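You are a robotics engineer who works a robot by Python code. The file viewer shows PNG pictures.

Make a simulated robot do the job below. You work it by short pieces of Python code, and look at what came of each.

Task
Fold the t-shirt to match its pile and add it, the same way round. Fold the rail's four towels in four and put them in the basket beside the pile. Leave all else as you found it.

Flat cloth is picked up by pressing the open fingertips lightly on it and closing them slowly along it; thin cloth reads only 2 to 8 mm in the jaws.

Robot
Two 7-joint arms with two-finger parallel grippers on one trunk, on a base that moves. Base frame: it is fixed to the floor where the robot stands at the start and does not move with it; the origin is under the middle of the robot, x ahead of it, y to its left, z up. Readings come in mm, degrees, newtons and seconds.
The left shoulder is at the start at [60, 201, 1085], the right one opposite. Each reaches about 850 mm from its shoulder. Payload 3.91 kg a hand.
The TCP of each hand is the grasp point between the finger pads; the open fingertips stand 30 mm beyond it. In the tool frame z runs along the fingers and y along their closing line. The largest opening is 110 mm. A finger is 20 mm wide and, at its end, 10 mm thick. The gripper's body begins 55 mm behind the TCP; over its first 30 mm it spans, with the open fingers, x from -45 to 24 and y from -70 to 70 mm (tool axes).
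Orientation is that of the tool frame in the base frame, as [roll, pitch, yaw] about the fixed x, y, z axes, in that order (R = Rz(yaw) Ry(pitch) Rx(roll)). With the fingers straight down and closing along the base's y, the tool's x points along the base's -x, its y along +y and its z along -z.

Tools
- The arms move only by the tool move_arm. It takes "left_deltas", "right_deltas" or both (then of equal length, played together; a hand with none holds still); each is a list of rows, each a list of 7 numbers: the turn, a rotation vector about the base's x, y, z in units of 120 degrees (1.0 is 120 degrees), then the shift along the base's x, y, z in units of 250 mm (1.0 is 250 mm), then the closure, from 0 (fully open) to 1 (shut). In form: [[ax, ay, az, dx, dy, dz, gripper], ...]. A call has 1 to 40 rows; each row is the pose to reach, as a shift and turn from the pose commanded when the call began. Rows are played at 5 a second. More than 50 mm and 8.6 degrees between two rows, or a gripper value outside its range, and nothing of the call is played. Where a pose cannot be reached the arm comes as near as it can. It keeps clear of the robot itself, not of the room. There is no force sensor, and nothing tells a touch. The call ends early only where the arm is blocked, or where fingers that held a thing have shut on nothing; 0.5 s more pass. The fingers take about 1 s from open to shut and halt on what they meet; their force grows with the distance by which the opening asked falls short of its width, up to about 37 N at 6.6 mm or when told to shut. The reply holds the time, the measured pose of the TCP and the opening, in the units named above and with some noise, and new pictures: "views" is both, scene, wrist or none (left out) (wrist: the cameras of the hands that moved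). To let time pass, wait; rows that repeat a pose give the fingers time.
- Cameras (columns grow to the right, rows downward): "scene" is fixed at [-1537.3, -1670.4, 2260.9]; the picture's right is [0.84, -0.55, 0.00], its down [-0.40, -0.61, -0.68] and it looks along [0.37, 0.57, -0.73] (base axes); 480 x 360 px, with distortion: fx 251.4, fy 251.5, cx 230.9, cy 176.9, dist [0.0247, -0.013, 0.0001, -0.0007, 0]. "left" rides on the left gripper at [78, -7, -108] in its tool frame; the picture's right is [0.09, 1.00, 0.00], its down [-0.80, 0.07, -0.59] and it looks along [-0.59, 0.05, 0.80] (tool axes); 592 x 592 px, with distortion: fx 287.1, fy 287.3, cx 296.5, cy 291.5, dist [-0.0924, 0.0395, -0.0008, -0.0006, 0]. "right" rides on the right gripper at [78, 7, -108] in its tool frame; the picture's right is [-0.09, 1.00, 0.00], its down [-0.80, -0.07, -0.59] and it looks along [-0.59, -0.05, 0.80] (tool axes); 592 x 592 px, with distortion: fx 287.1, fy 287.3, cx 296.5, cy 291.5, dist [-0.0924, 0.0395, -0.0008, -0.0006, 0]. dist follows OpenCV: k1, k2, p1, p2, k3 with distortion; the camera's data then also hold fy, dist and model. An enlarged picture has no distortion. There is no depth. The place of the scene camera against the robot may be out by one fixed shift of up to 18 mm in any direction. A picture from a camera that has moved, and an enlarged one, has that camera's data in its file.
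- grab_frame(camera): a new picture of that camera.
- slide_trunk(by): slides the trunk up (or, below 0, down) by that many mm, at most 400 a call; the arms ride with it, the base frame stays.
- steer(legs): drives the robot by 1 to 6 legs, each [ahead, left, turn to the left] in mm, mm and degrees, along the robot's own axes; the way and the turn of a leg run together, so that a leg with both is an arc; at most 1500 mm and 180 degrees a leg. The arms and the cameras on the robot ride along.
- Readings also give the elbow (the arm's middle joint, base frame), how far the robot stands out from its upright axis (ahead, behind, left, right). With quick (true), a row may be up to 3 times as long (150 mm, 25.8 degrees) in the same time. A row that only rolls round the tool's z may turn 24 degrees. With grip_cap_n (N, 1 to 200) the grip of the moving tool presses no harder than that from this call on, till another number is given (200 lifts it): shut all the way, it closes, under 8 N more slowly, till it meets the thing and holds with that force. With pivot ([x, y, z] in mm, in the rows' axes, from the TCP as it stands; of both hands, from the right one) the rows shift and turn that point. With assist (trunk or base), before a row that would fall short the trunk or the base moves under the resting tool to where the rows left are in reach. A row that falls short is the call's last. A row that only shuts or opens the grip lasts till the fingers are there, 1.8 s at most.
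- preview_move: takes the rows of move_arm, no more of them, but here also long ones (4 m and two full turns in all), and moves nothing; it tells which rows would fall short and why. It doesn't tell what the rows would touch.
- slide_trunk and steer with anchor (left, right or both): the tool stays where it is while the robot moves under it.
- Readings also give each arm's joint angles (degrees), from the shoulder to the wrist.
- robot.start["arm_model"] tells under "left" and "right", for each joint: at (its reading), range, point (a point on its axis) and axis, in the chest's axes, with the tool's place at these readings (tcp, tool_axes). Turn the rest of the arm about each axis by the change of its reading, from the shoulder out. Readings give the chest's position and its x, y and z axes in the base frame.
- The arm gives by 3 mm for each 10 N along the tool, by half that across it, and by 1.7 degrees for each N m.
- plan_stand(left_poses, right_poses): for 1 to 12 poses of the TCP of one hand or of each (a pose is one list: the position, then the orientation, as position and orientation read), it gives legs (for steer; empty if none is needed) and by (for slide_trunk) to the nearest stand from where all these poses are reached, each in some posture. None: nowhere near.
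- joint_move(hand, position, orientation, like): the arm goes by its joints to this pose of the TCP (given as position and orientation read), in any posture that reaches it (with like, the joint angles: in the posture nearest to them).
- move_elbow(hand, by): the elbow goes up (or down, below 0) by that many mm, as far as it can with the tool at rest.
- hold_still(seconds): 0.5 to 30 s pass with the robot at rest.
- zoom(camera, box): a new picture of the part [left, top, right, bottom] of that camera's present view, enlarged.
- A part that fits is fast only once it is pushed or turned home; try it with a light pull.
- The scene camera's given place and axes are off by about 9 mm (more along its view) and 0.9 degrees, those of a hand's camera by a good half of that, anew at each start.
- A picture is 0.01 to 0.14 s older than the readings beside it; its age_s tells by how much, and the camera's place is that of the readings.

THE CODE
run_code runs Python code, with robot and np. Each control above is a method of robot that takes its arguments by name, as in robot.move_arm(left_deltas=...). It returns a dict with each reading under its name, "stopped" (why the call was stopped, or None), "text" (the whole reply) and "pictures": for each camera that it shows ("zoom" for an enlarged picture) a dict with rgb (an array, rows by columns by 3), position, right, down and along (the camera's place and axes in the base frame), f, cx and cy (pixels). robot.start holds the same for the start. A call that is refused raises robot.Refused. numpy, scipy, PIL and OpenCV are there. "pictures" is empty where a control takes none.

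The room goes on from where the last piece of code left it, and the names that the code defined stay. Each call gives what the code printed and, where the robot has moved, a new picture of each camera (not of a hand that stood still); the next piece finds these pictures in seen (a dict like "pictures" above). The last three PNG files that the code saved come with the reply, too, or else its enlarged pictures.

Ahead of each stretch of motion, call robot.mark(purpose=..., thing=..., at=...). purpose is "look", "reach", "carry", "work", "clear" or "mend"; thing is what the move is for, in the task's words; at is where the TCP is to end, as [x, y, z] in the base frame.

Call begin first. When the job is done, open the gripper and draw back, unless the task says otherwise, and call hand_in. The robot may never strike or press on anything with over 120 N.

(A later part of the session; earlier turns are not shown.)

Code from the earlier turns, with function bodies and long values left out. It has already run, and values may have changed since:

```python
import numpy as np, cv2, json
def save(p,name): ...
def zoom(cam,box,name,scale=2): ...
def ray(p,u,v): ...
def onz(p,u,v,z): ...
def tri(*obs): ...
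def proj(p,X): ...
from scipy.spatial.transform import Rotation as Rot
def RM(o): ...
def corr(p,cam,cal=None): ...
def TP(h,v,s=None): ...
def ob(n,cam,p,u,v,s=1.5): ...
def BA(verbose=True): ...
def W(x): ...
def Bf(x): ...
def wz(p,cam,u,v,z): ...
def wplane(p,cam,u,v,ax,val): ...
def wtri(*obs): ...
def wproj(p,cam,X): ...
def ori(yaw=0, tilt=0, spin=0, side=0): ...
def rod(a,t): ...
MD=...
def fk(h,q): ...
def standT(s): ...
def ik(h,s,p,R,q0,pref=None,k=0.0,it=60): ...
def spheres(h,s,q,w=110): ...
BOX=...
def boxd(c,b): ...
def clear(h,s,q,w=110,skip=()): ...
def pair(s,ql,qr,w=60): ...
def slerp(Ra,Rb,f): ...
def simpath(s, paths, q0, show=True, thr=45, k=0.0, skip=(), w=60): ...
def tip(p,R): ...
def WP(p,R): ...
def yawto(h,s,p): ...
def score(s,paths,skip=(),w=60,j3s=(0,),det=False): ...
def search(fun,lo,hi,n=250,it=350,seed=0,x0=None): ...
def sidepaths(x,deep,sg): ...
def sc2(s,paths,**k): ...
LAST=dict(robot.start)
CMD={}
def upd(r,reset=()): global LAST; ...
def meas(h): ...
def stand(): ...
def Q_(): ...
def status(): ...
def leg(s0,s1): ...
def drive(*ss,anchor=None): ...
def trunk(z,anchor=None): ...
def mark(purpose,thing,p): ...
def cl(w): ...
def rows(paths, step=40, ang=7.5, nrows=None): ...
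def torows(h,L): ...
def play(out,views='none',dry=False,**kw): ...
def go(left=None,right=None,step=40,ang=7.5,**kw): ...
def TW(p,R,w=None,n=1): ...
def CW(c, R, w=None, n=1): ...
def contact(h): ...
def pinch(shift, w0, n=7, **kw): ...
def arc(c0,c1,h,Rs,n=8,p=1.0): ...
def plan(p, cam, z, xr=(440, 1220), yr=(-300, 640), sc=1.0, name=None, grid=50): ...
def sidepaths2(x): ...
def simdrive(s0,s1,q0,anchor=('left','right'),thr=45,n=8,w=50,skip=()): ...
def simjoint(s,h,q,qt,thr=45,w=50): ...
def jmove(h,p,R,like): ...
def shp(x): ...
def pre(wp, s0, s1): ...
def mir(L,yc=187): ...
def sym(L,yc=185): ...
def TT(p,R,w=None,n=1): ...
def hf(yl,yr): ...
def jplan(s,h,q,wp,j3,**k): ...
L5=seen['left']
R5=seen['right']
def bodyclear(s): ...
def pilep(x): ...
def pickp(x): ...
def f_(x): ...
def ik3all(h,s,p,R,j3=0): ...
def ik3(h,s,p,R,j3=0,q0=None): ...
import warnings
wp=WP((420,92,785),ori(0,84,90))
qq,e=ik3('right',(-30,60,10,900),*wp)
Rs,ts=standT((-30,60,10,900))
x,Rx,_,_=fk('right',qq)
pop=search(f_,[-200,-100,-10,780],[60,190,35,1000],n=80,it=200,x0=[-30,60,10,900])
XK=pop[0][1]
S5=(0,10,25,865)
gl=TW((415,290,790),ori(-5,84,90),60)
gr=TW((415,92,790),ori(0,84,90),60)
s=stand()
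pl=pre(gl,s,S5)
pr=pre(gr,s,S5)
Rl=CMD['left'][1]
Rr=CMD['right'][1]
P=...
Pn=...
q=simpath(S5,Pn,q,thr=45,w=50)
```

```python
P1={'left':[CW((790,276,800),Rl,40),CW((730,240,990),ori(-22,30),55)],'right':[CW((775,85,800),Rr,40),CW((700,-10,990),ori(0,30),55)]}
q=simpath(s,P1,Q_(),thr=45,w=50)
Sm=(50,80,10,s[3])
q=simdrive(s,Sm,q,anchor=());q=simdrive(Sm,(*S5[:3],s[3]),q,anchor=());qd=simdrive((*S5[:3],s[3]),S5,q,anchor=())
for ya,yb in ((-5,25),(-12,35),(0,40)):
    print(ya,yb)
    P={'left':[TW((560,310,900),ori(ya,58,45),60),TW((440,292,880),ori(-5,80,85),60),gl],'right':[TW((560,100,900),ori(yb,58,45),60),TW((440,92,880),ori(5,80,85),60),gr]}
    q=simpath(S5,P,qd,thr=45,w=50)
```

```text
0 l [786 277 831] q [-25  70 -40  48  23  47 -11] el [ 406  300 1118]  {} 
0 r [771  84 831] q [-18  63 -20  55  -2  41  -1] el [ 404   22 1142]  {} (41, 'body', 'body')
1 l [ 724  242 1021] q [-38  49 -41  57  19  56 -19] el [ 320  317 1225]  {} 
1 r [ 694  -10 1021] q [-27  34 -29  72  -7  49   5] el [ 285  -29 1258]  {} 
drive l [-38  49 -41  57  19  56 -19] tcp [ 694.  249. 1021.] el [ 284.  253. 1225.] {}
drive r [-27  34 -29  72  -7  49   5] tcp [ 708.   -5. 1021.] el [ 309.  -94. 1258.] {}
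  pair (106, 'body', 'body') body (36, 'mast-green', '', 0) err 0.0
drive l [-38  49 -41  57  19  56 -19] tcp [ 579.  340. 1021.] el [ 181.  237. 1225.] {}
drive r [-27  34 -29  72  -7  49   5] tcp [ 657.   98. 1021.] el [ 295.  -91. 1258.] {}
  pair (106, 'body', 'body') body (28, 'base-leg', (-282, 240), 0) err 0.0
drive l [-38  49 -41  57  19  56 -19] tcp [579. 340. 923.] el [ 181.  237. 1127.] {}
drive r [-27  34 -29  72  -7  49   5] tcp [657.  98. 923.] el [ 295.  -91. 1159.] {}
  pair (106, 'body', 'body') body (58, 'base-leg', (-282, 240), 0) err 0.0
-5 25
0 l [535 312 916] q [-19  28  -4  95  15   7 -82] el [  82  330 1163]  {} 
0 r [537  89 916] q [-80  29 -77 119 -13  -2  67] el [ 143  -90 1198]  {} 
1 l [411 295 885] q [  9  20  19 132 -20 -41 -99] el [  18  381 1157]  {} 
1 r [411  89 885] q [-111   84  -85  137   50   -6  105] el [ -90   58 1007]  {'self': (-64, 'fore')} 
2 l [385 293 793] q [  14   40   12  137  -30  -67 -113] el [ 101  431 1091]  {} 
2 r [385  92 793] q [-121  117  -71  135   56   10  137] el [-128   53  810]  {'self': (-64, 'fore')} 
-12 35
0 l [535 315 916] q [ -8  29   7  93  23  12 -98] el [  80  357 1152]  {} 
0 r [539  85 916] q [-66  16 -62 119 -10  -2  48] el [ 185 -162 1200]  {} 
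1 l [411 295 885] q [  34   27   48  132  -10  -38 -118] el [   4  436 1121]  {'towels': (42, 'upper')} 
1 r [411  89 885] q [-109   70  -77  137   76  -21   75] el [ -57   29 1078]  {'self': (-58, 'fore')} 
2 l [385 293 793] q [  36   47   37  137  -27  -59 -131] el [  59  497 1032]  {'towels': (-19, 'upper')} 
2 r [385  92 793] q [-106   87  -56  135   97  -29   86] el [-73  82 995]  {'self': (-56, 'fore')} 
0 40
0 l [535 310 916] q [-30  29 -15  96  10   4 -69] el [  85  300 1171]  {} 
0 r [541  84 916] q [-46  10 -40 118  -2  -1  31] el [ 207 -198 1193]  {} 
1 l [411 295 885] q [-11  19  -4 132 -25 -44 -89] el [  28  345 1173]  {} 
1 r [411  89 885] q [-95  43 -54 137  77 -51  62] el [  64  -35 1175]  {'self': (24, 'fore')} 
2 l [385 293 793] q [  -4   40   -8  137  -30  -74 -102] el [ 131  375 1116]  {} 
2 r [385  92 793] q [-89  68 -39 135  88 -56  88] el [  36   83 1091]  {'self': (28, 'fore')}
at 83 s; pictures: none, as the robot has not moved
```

```python
BOX['packet']=([440,40,745],[800,320,830])
P1={'left':[CW((790,276,800),Rl,40),CW((700,250,980),ori(-24,34),60)],'right':[CW((775,85,800),Rr,40),CW((660,-20,980),ori(0,34),60)]}
q=simpath(s,P1,Q_(),thr=45,w=50,skip=('packet',))
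S5h=(0,10,25,s[3])
q=simdrive(s,Sm,q,anchor=());qd=simdrive(Sm,S5h,q,anchor=())
dz=s[3]-S5[3]
up=lambda w,dz:(w[0]+[0,0,dz],*w[1:])
for j3l,j3r in ((-8,-8),(-15,-20)):
    ql,q=jplan(S5h,'left',qd,up(gl,dz),j3l,w=60);qr,q=jplan(S5h,'right',q,up(gr,dz),j3r,w=60)
    print(ik3all('right',S5h,*up(gr,dz)[:2],j3r))
    q=simdrive(S5h,S5,q,anchor=(),skip=('packet',));q=simpath(S5,Pn,q,thr=45,w=50,skip=('packet',))
```

```text
0 l [786 277 831] q [-25  70 -40  48  23  47 -11] el [ 406  300 1118]  {} 
0 r [771  84 831] q [-18  63 -20  55  -2  41  -1] el [ 404   22 1142]  {} (41, 'body', 'body')
1 l [ 692  253 1010] q [-41  41 -40  73  19  45 -24] el [ 286  337 1252]  {} 
1 r [ 652  -20 1010] q [-33  26 -33  87 -11  38   7] el [ 241  -44 1277]  {} 
drive l [-41  41 -40  73  19  45 -24] tcp [ 661.  255. 1010.] el [ 247.  267. 1252.] {}
drive r [-33  26 -33  87 -11  38   7] tcp [ 668.  -22. 1010.] el [ 268. -116. 1277.] {}
  pair (132, 'body', 'body') body (36, 'mast-green', '', 0) err 0.0
drive l [-41  41 -40  73  19  45 -24] tcp [ 545.  337. 1010.] el [ 141.  242. 1252.] {}
drive r [-33  26 -33  87 -11  38   7] tcp [ 623.   72. 1010.] el [ 261. -122. 1277.] {}
  pair (132, 'body', 'body') body (28, 'base-leg', (-282, 240), 0) err 0.0
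joint left [  -4   40   -8  137  -30  -74 -102] {'packet': (13, 'fing')} (132, 'body', 'body') min tip z 841
joint right [-58  56  -8 135  79 -88  84] {'packet': (9, 'fing')} (-22, 'body', 'cam') min tip z 863
[(array([ -58.4,   56.2,   -8. ,  135.2, -101.1,   88.1,  -95.9]), 0), (array([-58.4,  56.2,  -8. , 135.2,  78.9, -88.1,  84.1]), 0)]
drive l [  -4   40   -8  137  -30  -74 -102] tcp [385. 293. 793.] el [ 132.  375. 1116.] {}
drive r [-58  56  -8 135  79 -88  84] tcp [385.  92. 793.] el [ 204.   60. 1124.] {}
  pair (54, 'body', 'cam') body (58, 'base-leg', (-282, 240), 0) err 0.0
0 l [457 293 808] q [ -9  41  -5 125 -25 -62 -98] el [ 143  360 1117]  {} 
0 r [457  92 808] q [-50  51 -16 131  65 -82  78] el [ 240   29 1135]  {} 
1 l [490 293 828] q [-11  40  -4 119 -23 -55 -97] el [ 141  353 1122]  {} 
1 r [490  92 828] q [-48  46 -19 129  60 -77  73] el [ 249    4 1147]  {} 
2 l [531 293 905] q [-16  32  -3 108 -22 -33 -93] el [ 101  338 1152]  {} 
2 r [530  92 905] q [-48  31 -22 122  63 -64  52] el [ 234  -81 1183]  {} 
3 l [ 612  292 1110] q [-17  34  15  62 -25  26 -90] el [ 111  335 1148]  {} 
3 r [ 612   92 1110] q [-45  19 -21  83 102 -53 -13] el [ 223 -150 1193]  {} 
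joint left [-11  41 -15 137 -30 -76 -97] {'packet': (12, 'fing')} (132, 'body', 'body') min tip z 849
joint right [-70  59 -20 135  82 -77  86] {'packet': (10, 'fing')} (-27, 'body', 'cam') min tip z 858
[(array([-70.4,  58.7, -20. , 135.3, -97.9,  77. , -94. ]), 0), (array([-70.4,  58.7, -20. , 135.3,  82.1, -77. ,  86. ]), 0)]
drive l [-11  41 -15 137 -30 -76 -97] tcp [385. 293. 793.] el [ 142.  354. 1121.] {}
drive r [-70  59 -20 135  82 -77  86] tcp [385.  92. 793.] el [ 143.   71. 1124.] {}
  pair (54, 'body', 'cam') body (58, 'base-leg', (-282, 240), 0) err 0.0
0 l [457 293 808] q [-15  42 -12 125 -25 -64 -94] el [ 151  339 1123]  {} 
0 r [457  92 808] q [-62  55 -29 131  68 -72  83] el [ 187   54 1132]  {} 
1 l [490 293 828] q [-17  41 -12 119 -24 -57 -92] el [ 147  332 1128]  {} 
1 r [490  92 828] q [-59  51 -33 129  63 -68  78] el [ 200   34 1144]  {} 
2 l [531 293 905] q [-22  32 -10 108 -24 -34 -87] el [ 104  321 1157]  {} 
2 r [530  92 905] q [-61  35 -38 122  65 -57  56] el [ 197  -52 1184]  {} 
3 l [ 612  292 1110] q [-12  35  24  62 -35  27 -85] el [ 113  349 1141]  {} 
3 r [ 612   92 1110] q [-57  21 -38  83 108 -48 -15] el [ 203 -132 1197]  {}
at 83 s; pictures: none, as the robot has not moved
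```

```python
S5=(0,10,25,845);dz=s[3]-S5[3]
qr,q=jplan(S5h,'right',qd,up(gr,dz),-8,w=60);ql,q=jplan(S5h,'left',q,up(gl,dz),-8,w=60)
mark('reach','folded t-shirt',gr[0])
r=go(P1['left'],P1['right'])
r=drive(Sm,S5h);status()
a=zoom('scene',[305,85,360,126],'a.png')
qr,q=jplan(stand(),'right',Q_(),up(gr,dz),-8,w=60);ql,q=jplan(stand(),'left',q,up(gl,dz),-8,w=60)
```

```text
joint right [-59  51  -8 136  79 -88  80] {'packet': (28, 'fing')} (7, 'body', 'body') min tip z 886
joint left [  -6   35   -8  138  -29  -70 -100] {'packet': (20, 'fing')} (54, 'body', 'cam') min tip z 860
t 87.2 stand [ -1.3   8.9  24.6 964. ]
  left tcp [ 545.5  333.7 1011. ] tip [562.2 333.8 986.1] d [0. 0. 0.] ang 0.0 w 60.3 q [-42  41 -40  73  19  44 -24] el [ 139.  241. 1255.] {}
  right tcp [ 622.1   67.9 1010.4] tip [637.4  75.  985.6] d [0. 0. 0.] ang 0.0 w 59.9 q [-33  25 -33  88 -12  38   8] el [ 258. -127. 1279.] {}
joint right [-59  52  -8 135  79 -88  80] {'packet': (29, 'fing')} (8, 'body', 'body') min tip z 887
joint left [  -5   35   -8  138  -29  -70 -100] {'packet': (20, 'fing')} (54, 'body', 'cam') min tip z 861
at 87 s; pictures: scene, right, left, a.png
```

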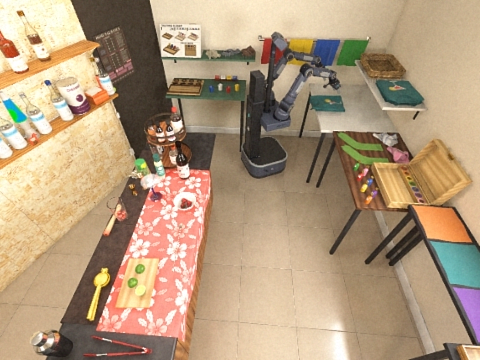

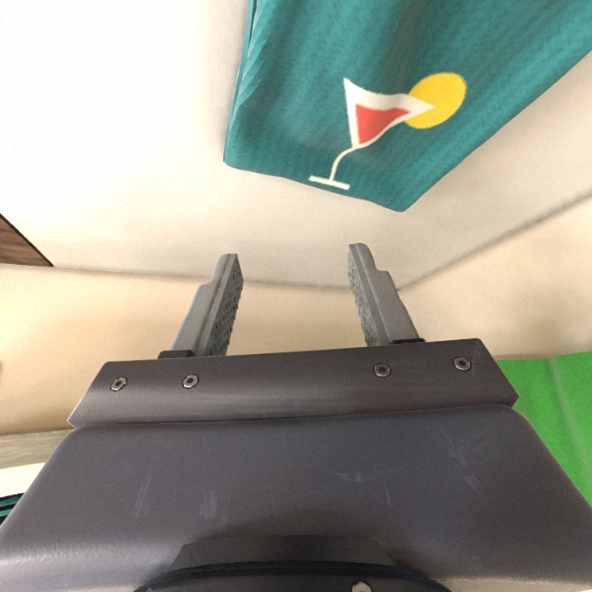

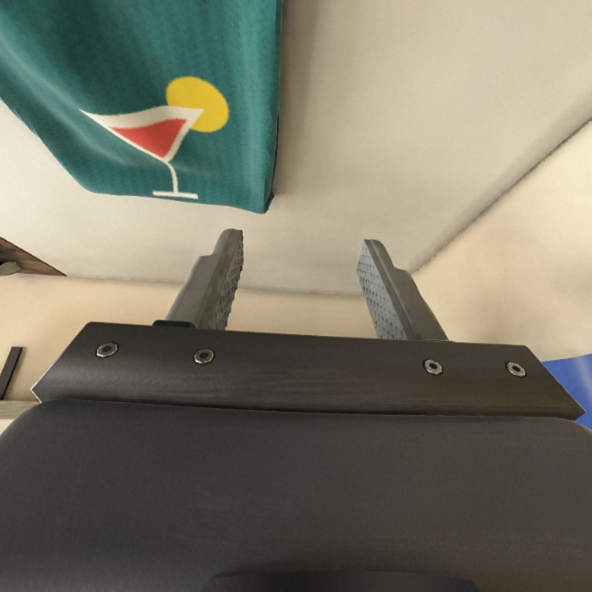

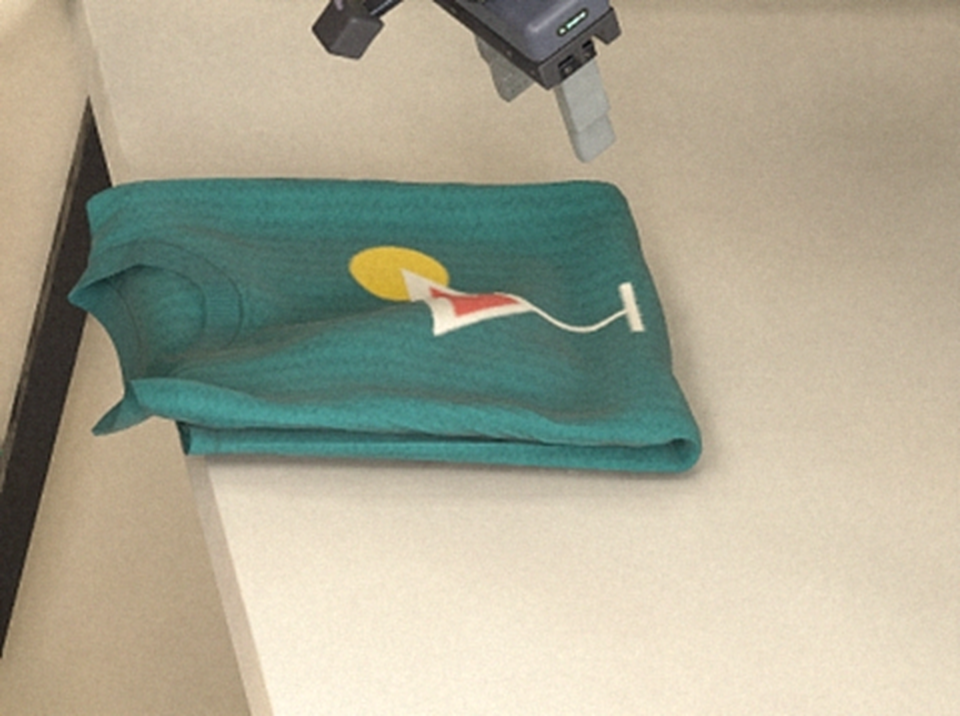

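```python
dz=stand()[3]-845
w=up(gr,dz);r=jmove('right',w[0],w[1],qr);status()
ql,q=jplan(stand(),'left',Q_(),up(gl,dz),-8,w=60)
w=up(gl,dz);r=jmove('left',w[0],w[1],ql);status()
```

```text
t 90.6 stand [ -1.4   8.9  24.6 963.8]
  left tcp [ 545.4  334.4 1010.5] tip [562.1 334.6 985.6] d [-0.   0.7 -0.5] ang 0.1 w 60.3 q [-42  41 -40  73  19  44 -24] el [ 140.  241. 1255.] {}
  right tcp [384.9  92.3 912. ] tip [414.8  92.3 908.8] d [0. 0. 0.] ang 0.0 w 59.9 q [-59  51  -8 136  79 -88  80] el [ 200.   35. 1241.] {}
joint left [  -6   35   -8  138  -29  -70 -100] {'packet': (21, 'fing')} (56, 'body', 'cam') min tip z 862
t 93.8 stand [ -1.4   8.9  24.6 963.8]
  left tcp [385.  292.9 912.7] tip [414.7 290.3 909.5] d [0. 0. 0.] ang 0.0 w 60.3 q [  -6   34   -9  138  -29  -70 -100] el [ 110.  366. 1234.] {}
  right tcp [385.1  92.7 911.9] tip [415.   92.7 908.7] d [ 0.2  0.4 -0.1] ang 0.1 w 59.9 q [-59  51  -8 136  79 -88  80] el [ 200.   35. 1241.] {}
at 94 s; pictures: scene, right, left
```

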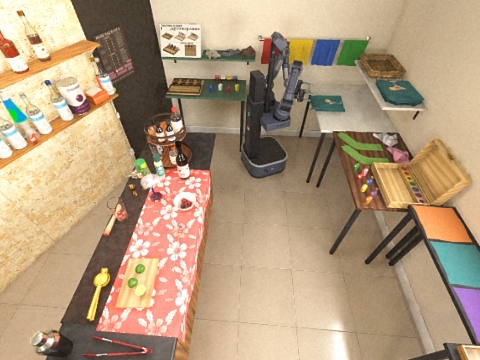

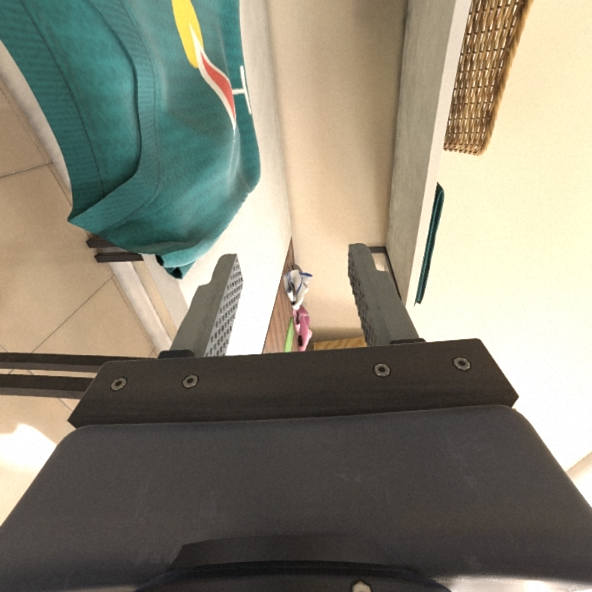

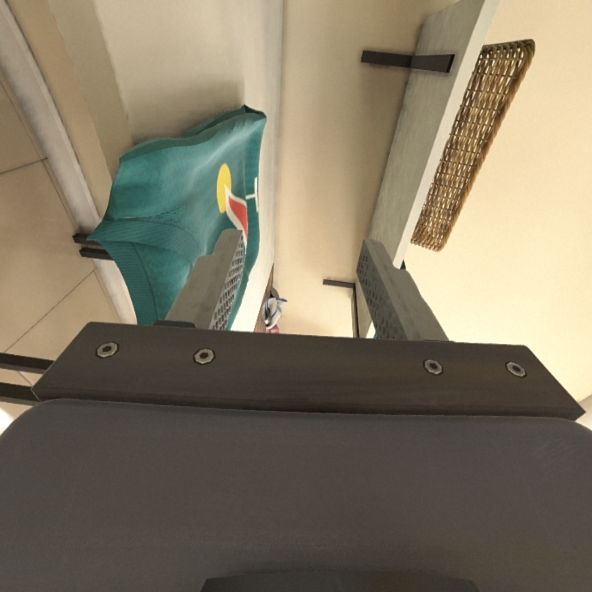

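```python
L6=seen['left'];R6=seen['right']
r=trunk(835);status()
b=zoom('left',[150,60,420,330],'b.png',1.6);c=zoom('right',[150,60,420,330],'c.png',1.6)
```

```text
t 96.0 stand [ -1.4   8.9  24.6 835.1]
  left tcp [385.2 292.9 784. ] tip [414.9 290.4 780.8] d [0. 0. 0.] ang 0.0 w 60.3 q [  -6   34   -8  138  -29  -70 -100] el [ 110.  366. 1105.] {'packet': (42, 'fing')}
  right tcp [385.   92.5 784.1] tip [414.9  92.5 780.9] d [0. 0. 0.] ang 0.0 w 59.9 q [-59  51  -8 136  79 -88  80] el [ 200.   34. 1113.] {'packet': (42, 'fing')}
at 96 s; pictures: scene, right, left, b.png, c.png
```

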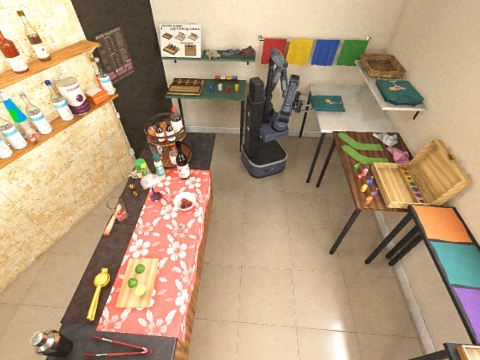

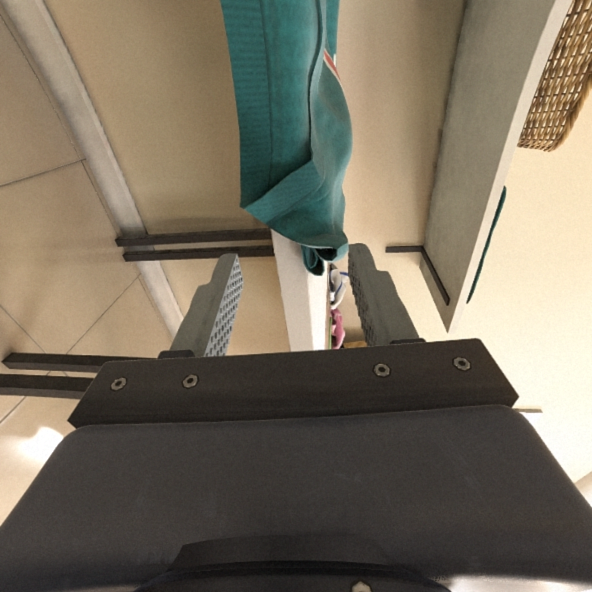

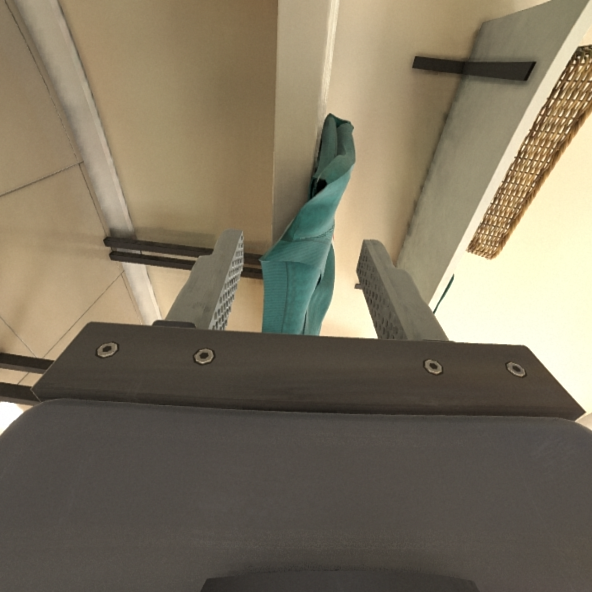

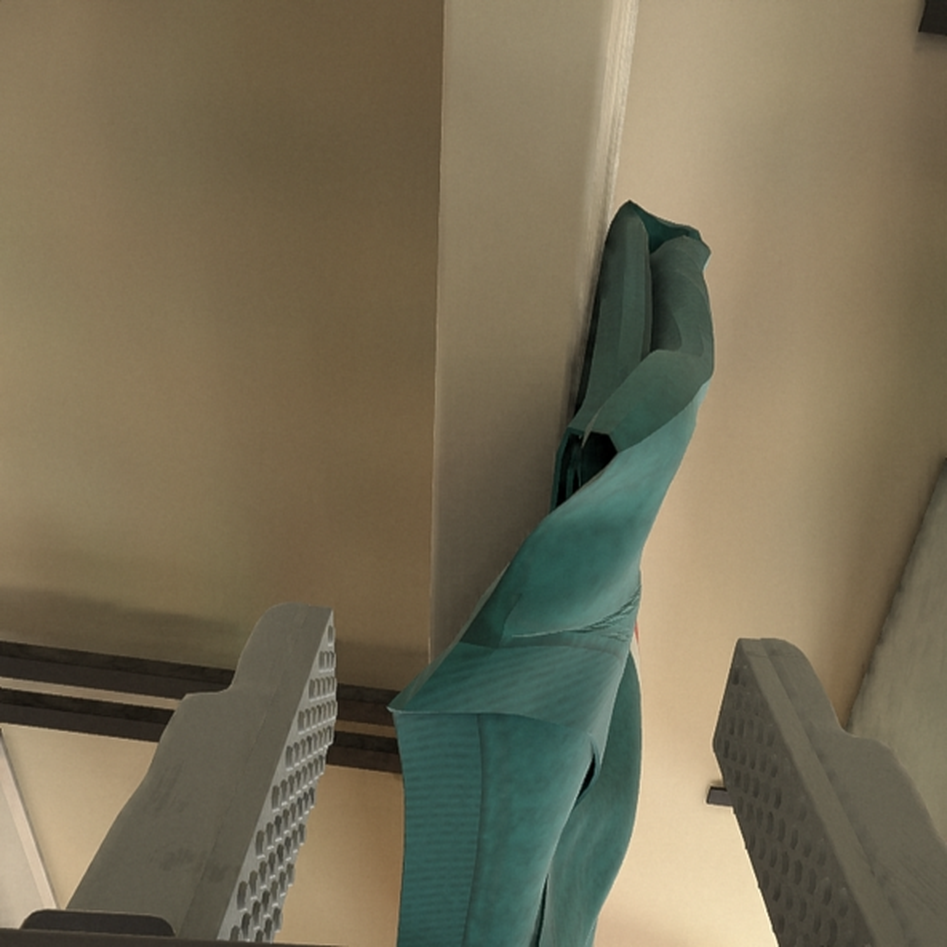

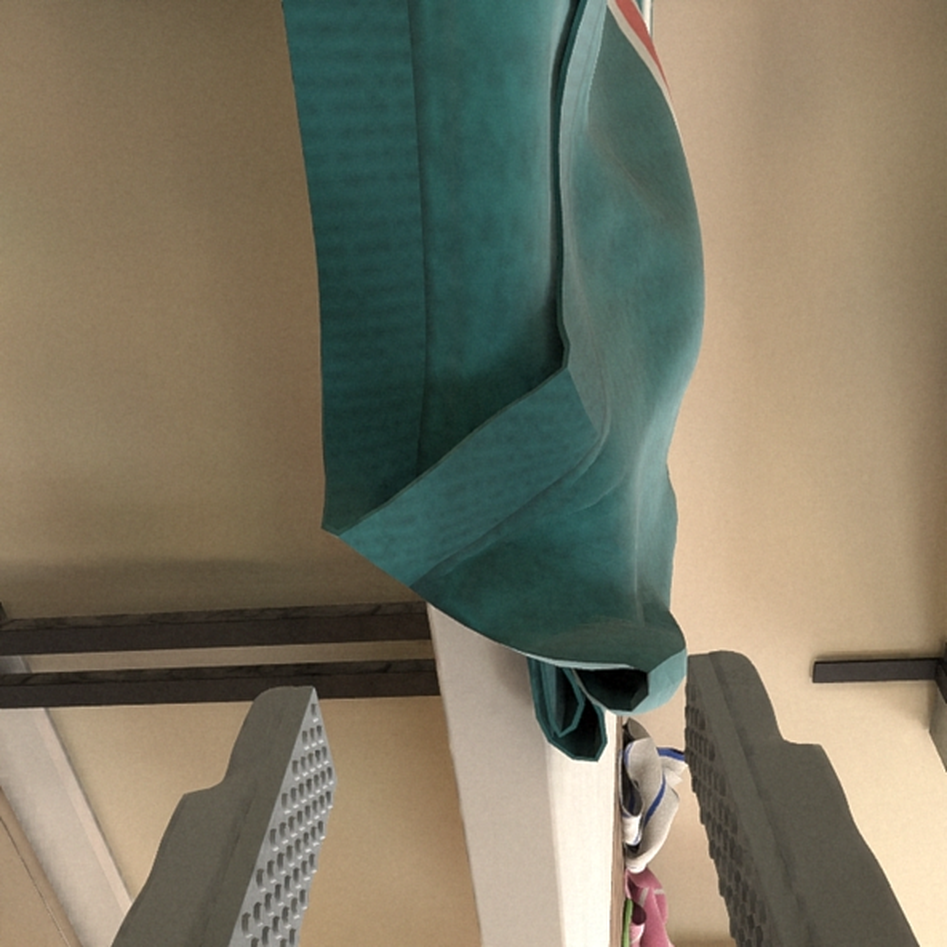

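```python
def edgeY(obs):
    # a line along Y seen in several pictures -> (X,z)
    M=[];bb=[]
    for p,cam,u,v in obs:
        o,d=ray(corr(p,cam),u,v);o=W(o);d=W(d);n=np.array([d[2],-d[0]]);n/=np.linalg.norm(n);M.append(n);bb.append(n@o[[0,2]])
    x=np.linalg.lstsq(np.array(M),np.array(bb),rcond=None)[0];return x,np.array(M)@x-bb
print('top edge',edgeY([(R5,'right',150,32),(R5,'right',250,53),(L5,'left',340,43),(c,'right',560,900),(b,'left',595,150)]))
for X in (488,490,492): print(X,'low edge',wplane(c,'right',468,880,0,X),wplane(b,'left',440,200,0,X),'top',wplane(c,'right',560,900,0,X),wplane(b,'left',597,150,0,X))
print('edge from above',wz(R5,'right',150,32,779),wz(R5,'right',250,53,779),wz(L5,'left',340,43,779))
print('hemR',wtri((c,'right',598,760),(R6,'right',181,278),(R5,'right',259,42)))
print('hemL ray',[wplane(b,'left',569,430,1,y) for y in (300,305,310)],[wplane(b,'left',569,430,0,x) for x in (478,481,484)])
print('neckR',wtri((c,'right',326,530),(R6,'right',68,221)),'neckL',wtri((b,'left',390,710),(L6,'left',87,238)))
print('shR',wtri((c,'right',660,665),(a,'scene',133,380)),'shL',wtri((b,'left',550,513),(L6,'left',120,159)))
```

```text
top edge (array([490.2, 778.6]), array([ 0.9, -0.7, -0.2, -0.2,  0.2]))
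488 low edge [488.   -6.8 751.9] [488.  343.2 752.1] top [488.  -14.6 778.6] [488.  353.1 779.1]
490 low edge [490.   -8.5 751.4] [490.  342.9 751.8] top [490.  -16.4 778.4] [490.  352.9 779.1]
492 low edge [492.  -10.3 750.9] [492.  342.6 751.4] top [492.  -18.2 778.1] [492.  352.7 779. ]
edge from above [491.  -41.9 779. ] [489.4  33.6 779. ] [490.  330.1 779. ]
hemR (array([480.3,  40.6, 792.1]), [0.3, 0.2, 0.4])
hemL ray [array([504.9, 300. , 779.4]), array([490.2, 305. , 779.8]), array([475.4, 310. , 780.1])] [array([478. , 309.1, 780.1]), array([481. , 308.1, 780. ]), array([484. , 307.1, 779.9])]
neckR (array([445. , 115.5, 746.8]), [0.5, 0.5]) neckL (array([448.9, 259. , 750.7]), [0.4, 0.4])
shR (array([448.2,  84.1, 806.8]), [0.5, 0.5]) shL (array([467.9, 304.3, 779.4]), [7.3, 7.3])
at 96 s; pictures: none, as the robot has not moved
```

```python
Rl=ori(-4,84,90);Rr=ori(0,84,90)
def LF(p,R,w,n=1):
    # waypoint by the lower finger's pad tip
    y=R[:,1]*np.sign(R[2,1]);return TW(np.array(p,float)+y*w/2,R,w,n)
P={'left':[LF((470,291,752),Rl,60),LF((487.5,291,756),Rl,60,2),LF((488,291,786),Rl,60,3),LF((490,291,791),Rl,60,1)],'right':[LF((470,80,752),Rr,60),LF((488,80,756),Rr,60,2),LF((488.5,80,786),Rr,60,3),LF((490.5,80,791),Rr,60,1)]}
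del BOX['packet']
q=simpath(stand(),P,Q_(),thr=30,w=60)
mark('reach','folded t-shirt',P['right'][-1][0])
r=go(P['left'],P['right']);status()
b=zoom('left',[150,100,400,350],'b.png',1.5);c=zoom('right',[150,100,400,350],'c.png',1.5)
```

```text
0 l [443 293 785] q [ -9  39  -6 128 -24 -63 -99] el [ 133  357 1095]  {} 
0 r [443  80 785] q [-52  49 -15 134  66 -83  79] el [ 233   18 1112]  {} 
1 l [461 293 789] q [-10  39  -6 124 -23 -61 -98] el [ 136  354 1094]  {} 
1 r [461  80 789] q [-50  48 -17 133  63 -81  77] el [ 240   11 1114]  {} 
2 l [461 293 819] q [-12  34  -5 124 -22 -55 -97] el [ 110  349 1112]  {} 
2 r [462  80 819] q [-51  41 -17 133  64 -79  71] el [ 230  -22 1134]  {} 
3 l [463 293 824] q [-12  33  -5 124 -22 -54 -97] el [ 107  348 1114]  {} 
3 r [464  80 824] q [-51  40 -18 133  64 -79  69] el [ 229  -28 1137]  {} 
t 98.0 stand [ -1.4   8.9  24.6 835.1]
  left tcp [463.5 292.5 823.5] tip [493.3 290.4 820.3] d [ 0.1 -0.3 -0.5] ang 0.4 w 60.3 q [-12  33  -6 124 -22 -54 -97] el [ 107.  347. 1116.] {}
  right tcp [463.8  79.8 823. ] tip [493.6  79.9 819.9] d [-0.  -0.2 -1. ] ang 0.2 w 60.3 q [-52  40 -18 133  64 -79  70] el [ 230.  -28. 1137.] {}
at 98 s; pictures: scene, right, left, b.png, c.png
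```

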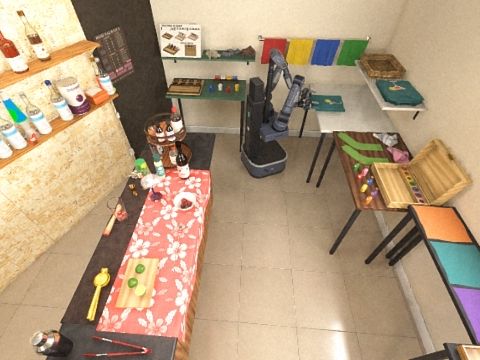

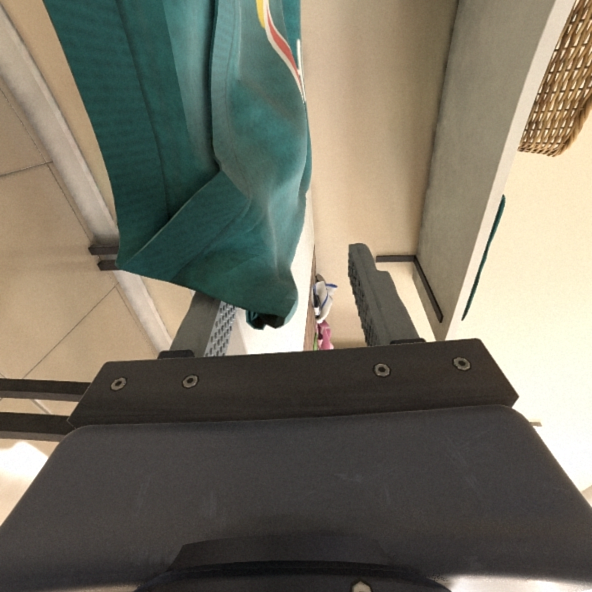

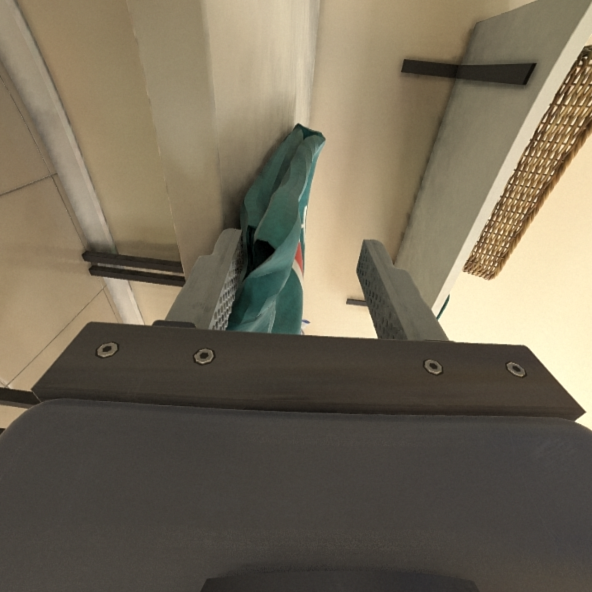

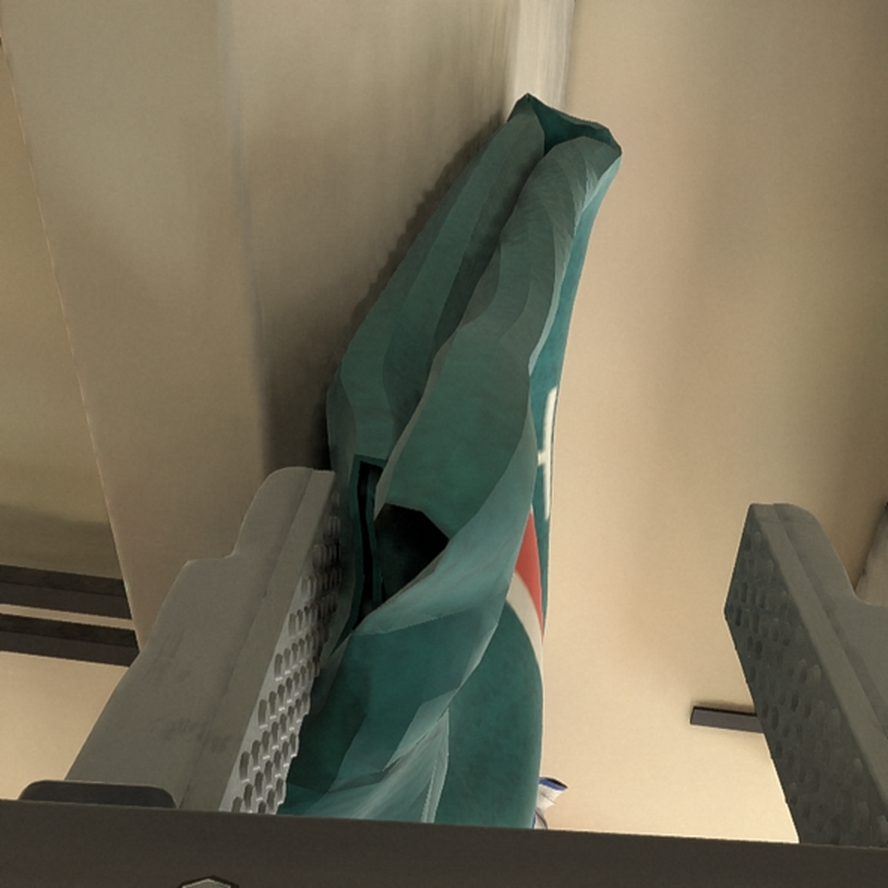

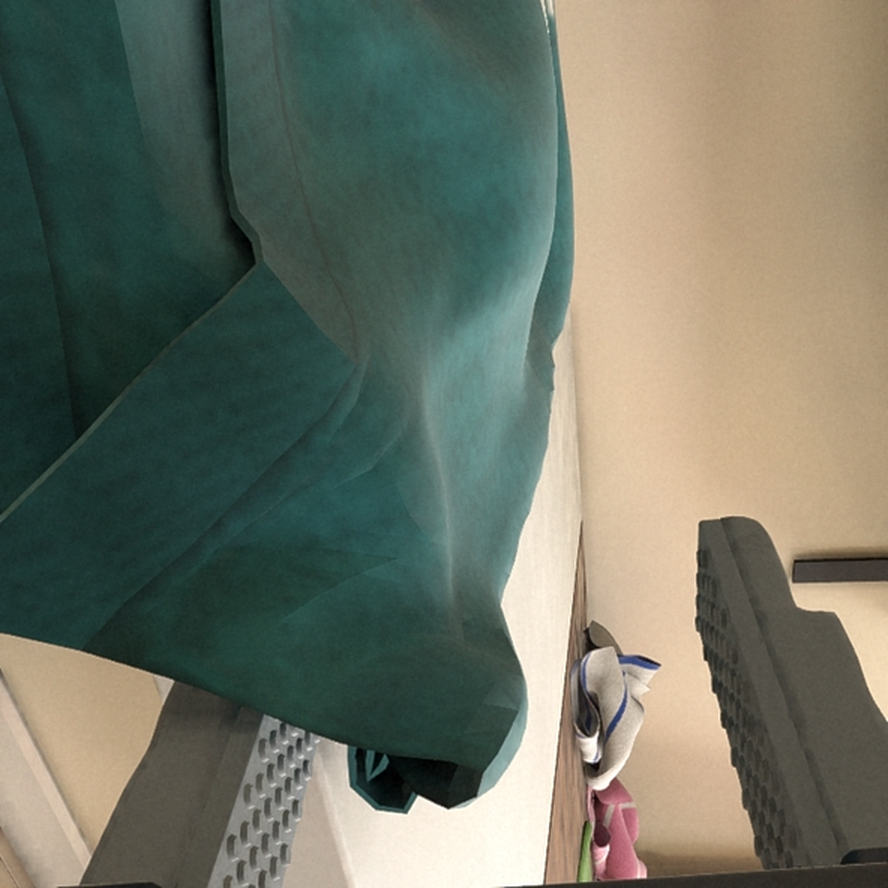

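```python
print('right hem',wplane(c,'right',352,772,0,481),'left hem',wplane(b,'left',354,457,1,308))
P={'left':[LF((494,291,795),Rl,60),LF((521,291,796),Rl,60,2)],'right':[LF((494,80,795),Rr,60),LF((521,80,796),Rr,60,2)]}
r=go(P['left'],P['right']);status()
b=zoom('left',[150,100,400,350],'b.png',1.5);c=zoom('right',[150,100,400,350],'c.png',1.5);a=zoom('scene',[305,85,360,126],'a.png')
```

```text
right hem [481.   50.7 790.3] left hem [485.  308.  793.8]
t 99.2 stand [ -1.4   8.9  24.6 835.1]
  left tcp [494.  293.1 828.4] tip [523.7 291.  825.2] d [-0.4  0.2 -0.6] ang 0.4 w 60.3 q [-14  35  -5 119 -21 -50 -96] el [ 119.  344. 1111.] {}
  right tcp [494.7  79.4 828. ] tip [524.5  79.5 825. ] d [ 0.4 -0.6 -1. ] ang 0.2 w 59.9 q [-48  39 -20 130  59 -76  68] el [ 241.  -35. 1136.] {}
at 100 s; pictures: scene, right, left, b.png, c.png, a.png
```

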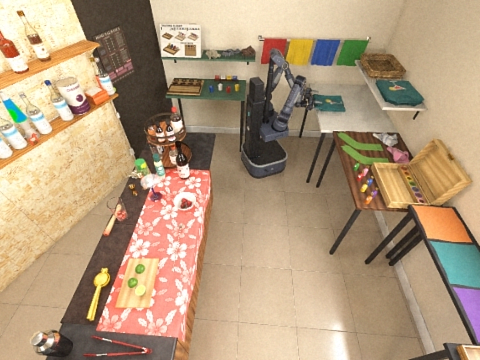

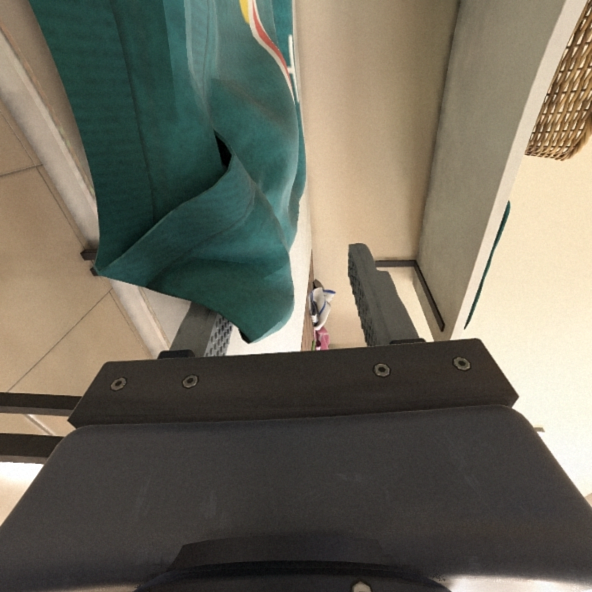

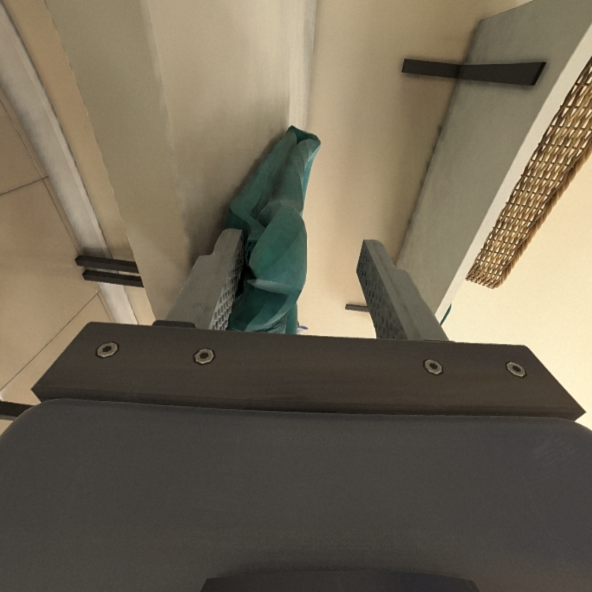

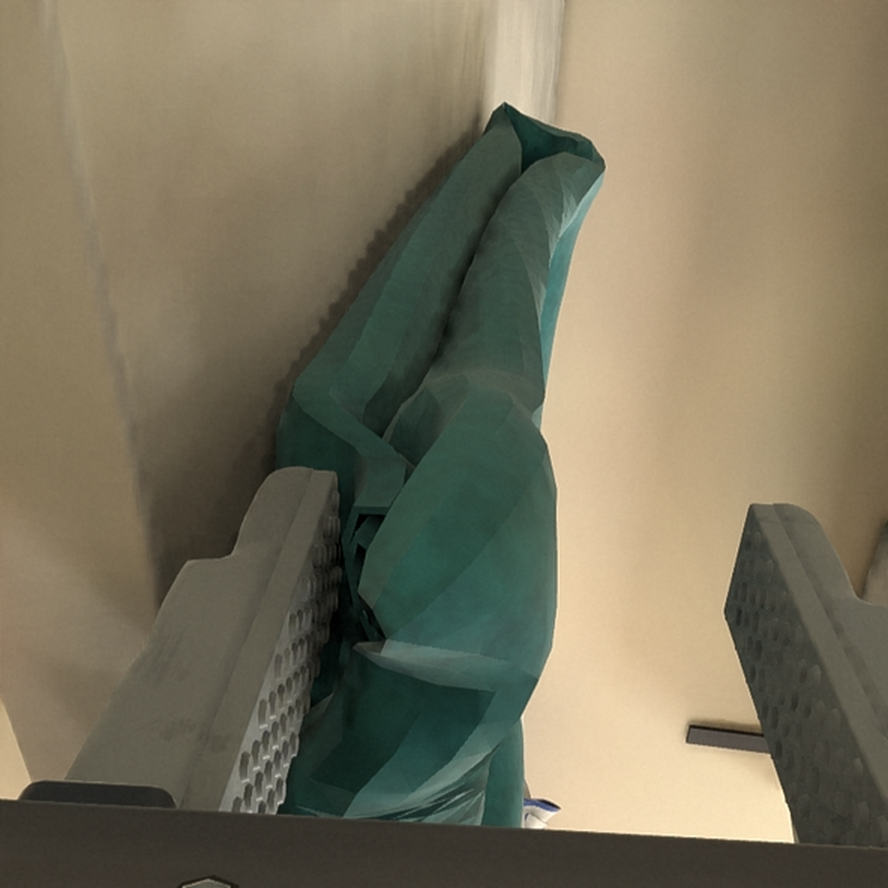

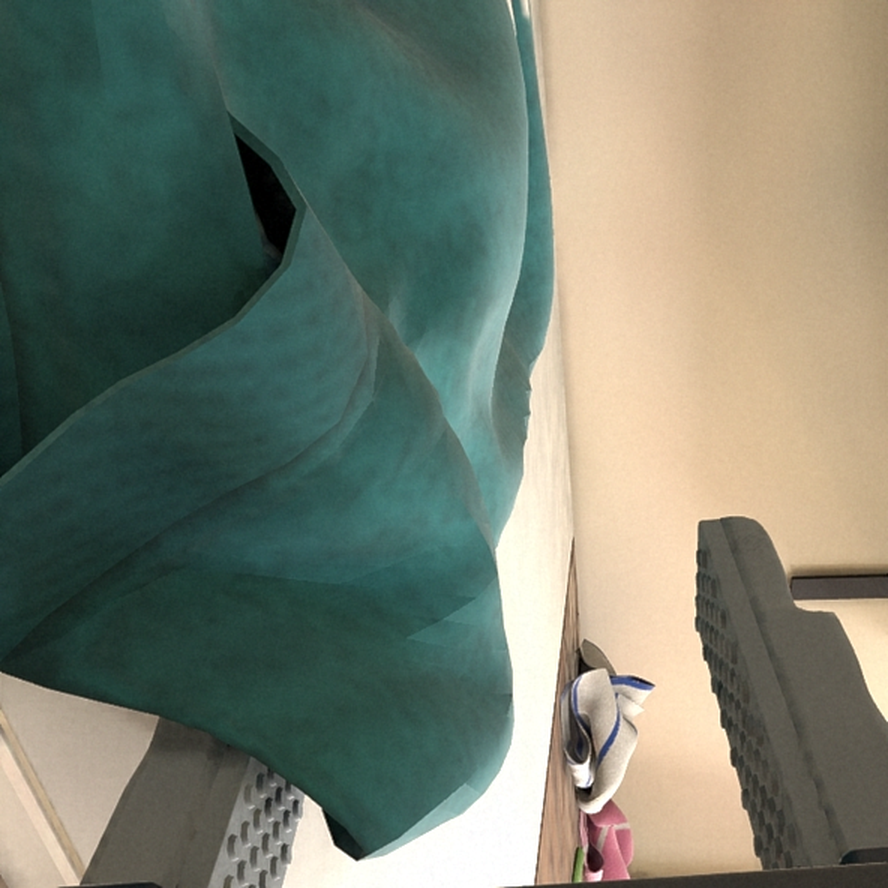

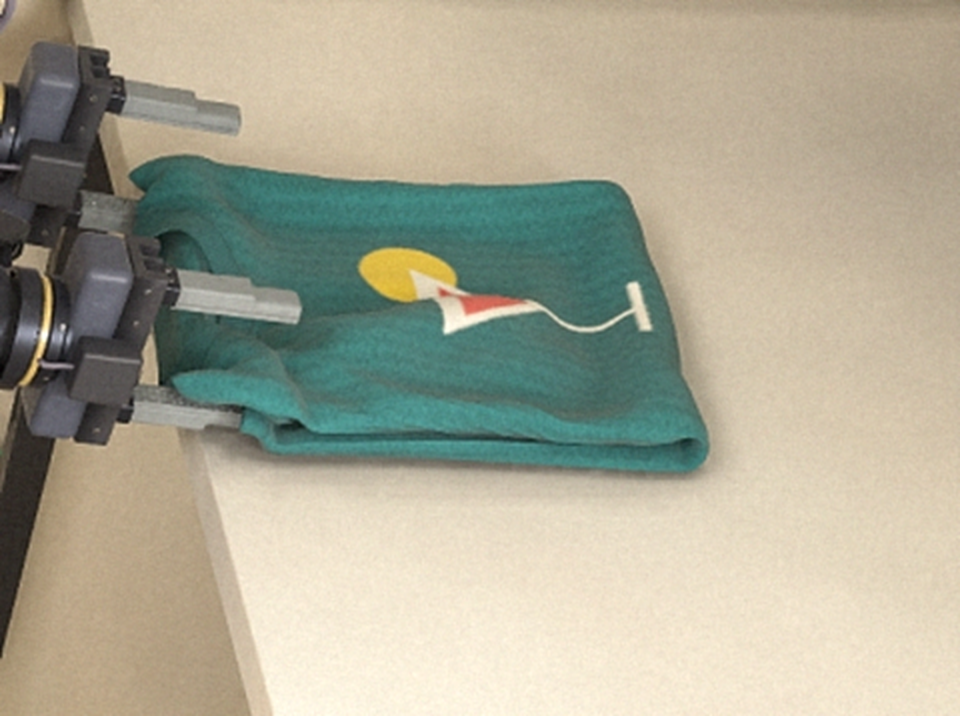

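```python
def LG(p,R,w,wc,n=1):
    # lower pad tip at p while the jaws are really w wide; command wc
    a=LF(p,R,w,n);return (a[0],a[1],wc,n)
P={'left':[LG((521,291,796),Rl,30,24,3),LG((521,291,796),Rl,14,0,2),LG((521,291,796),Rl,14,0,2)],'right':[LG((521,80,796),Rr,30,24,3),LG((521,80,796),Rr,14,0,2),LG((521,80,796),Rr,14,0,2)]}
mark('work','folded t-shirt',LG((462,80,783),Rr,12,0)[0])
r=go(P['left'],P['right']);print(LAST['left_width'],LAST['right_width'])
P={'left':[LG((488,291,796),Rl,12,0,3),LG((462,291,784),Rl,12,0,3)],'right':[LG((488,80,796),Rr,12,0,3),LG((462,80,784),Rr,12,0,3)]}
r=go(P['left'],P['right']);status()
b=zoom('left',[150,100,400,350],'b.png',1.5);c=zoom('right',[150,100,400,350],'c.png',1.5);a=zoom('scene',[305,85,360,126],'a.png')
```

```text
8.1 7.4
t 103.3 stand [ -1.4   8.9  24.6 835.2]
  left tcp [432.  293.3 792.4] tip [461.8 291.1 789.3] d [-0.8  0.3 -0.7] ang 0.2 w 8.1 q [-10  36  -7 130 -24 -64 -99] el [ 122.  356. 1104.] {}
  right tcp [432.4  79.9 792.4] tip [462.3  80.  789.3] d [-0.3 -0.1 -0.7] ang 0.3 w 7.4 q [-53  47 -14 136  68 -84  77] el [ 227.   11. 1119.] {}
at 104 s; pictures: scene, right, left, b.png, c.png, a.png
```

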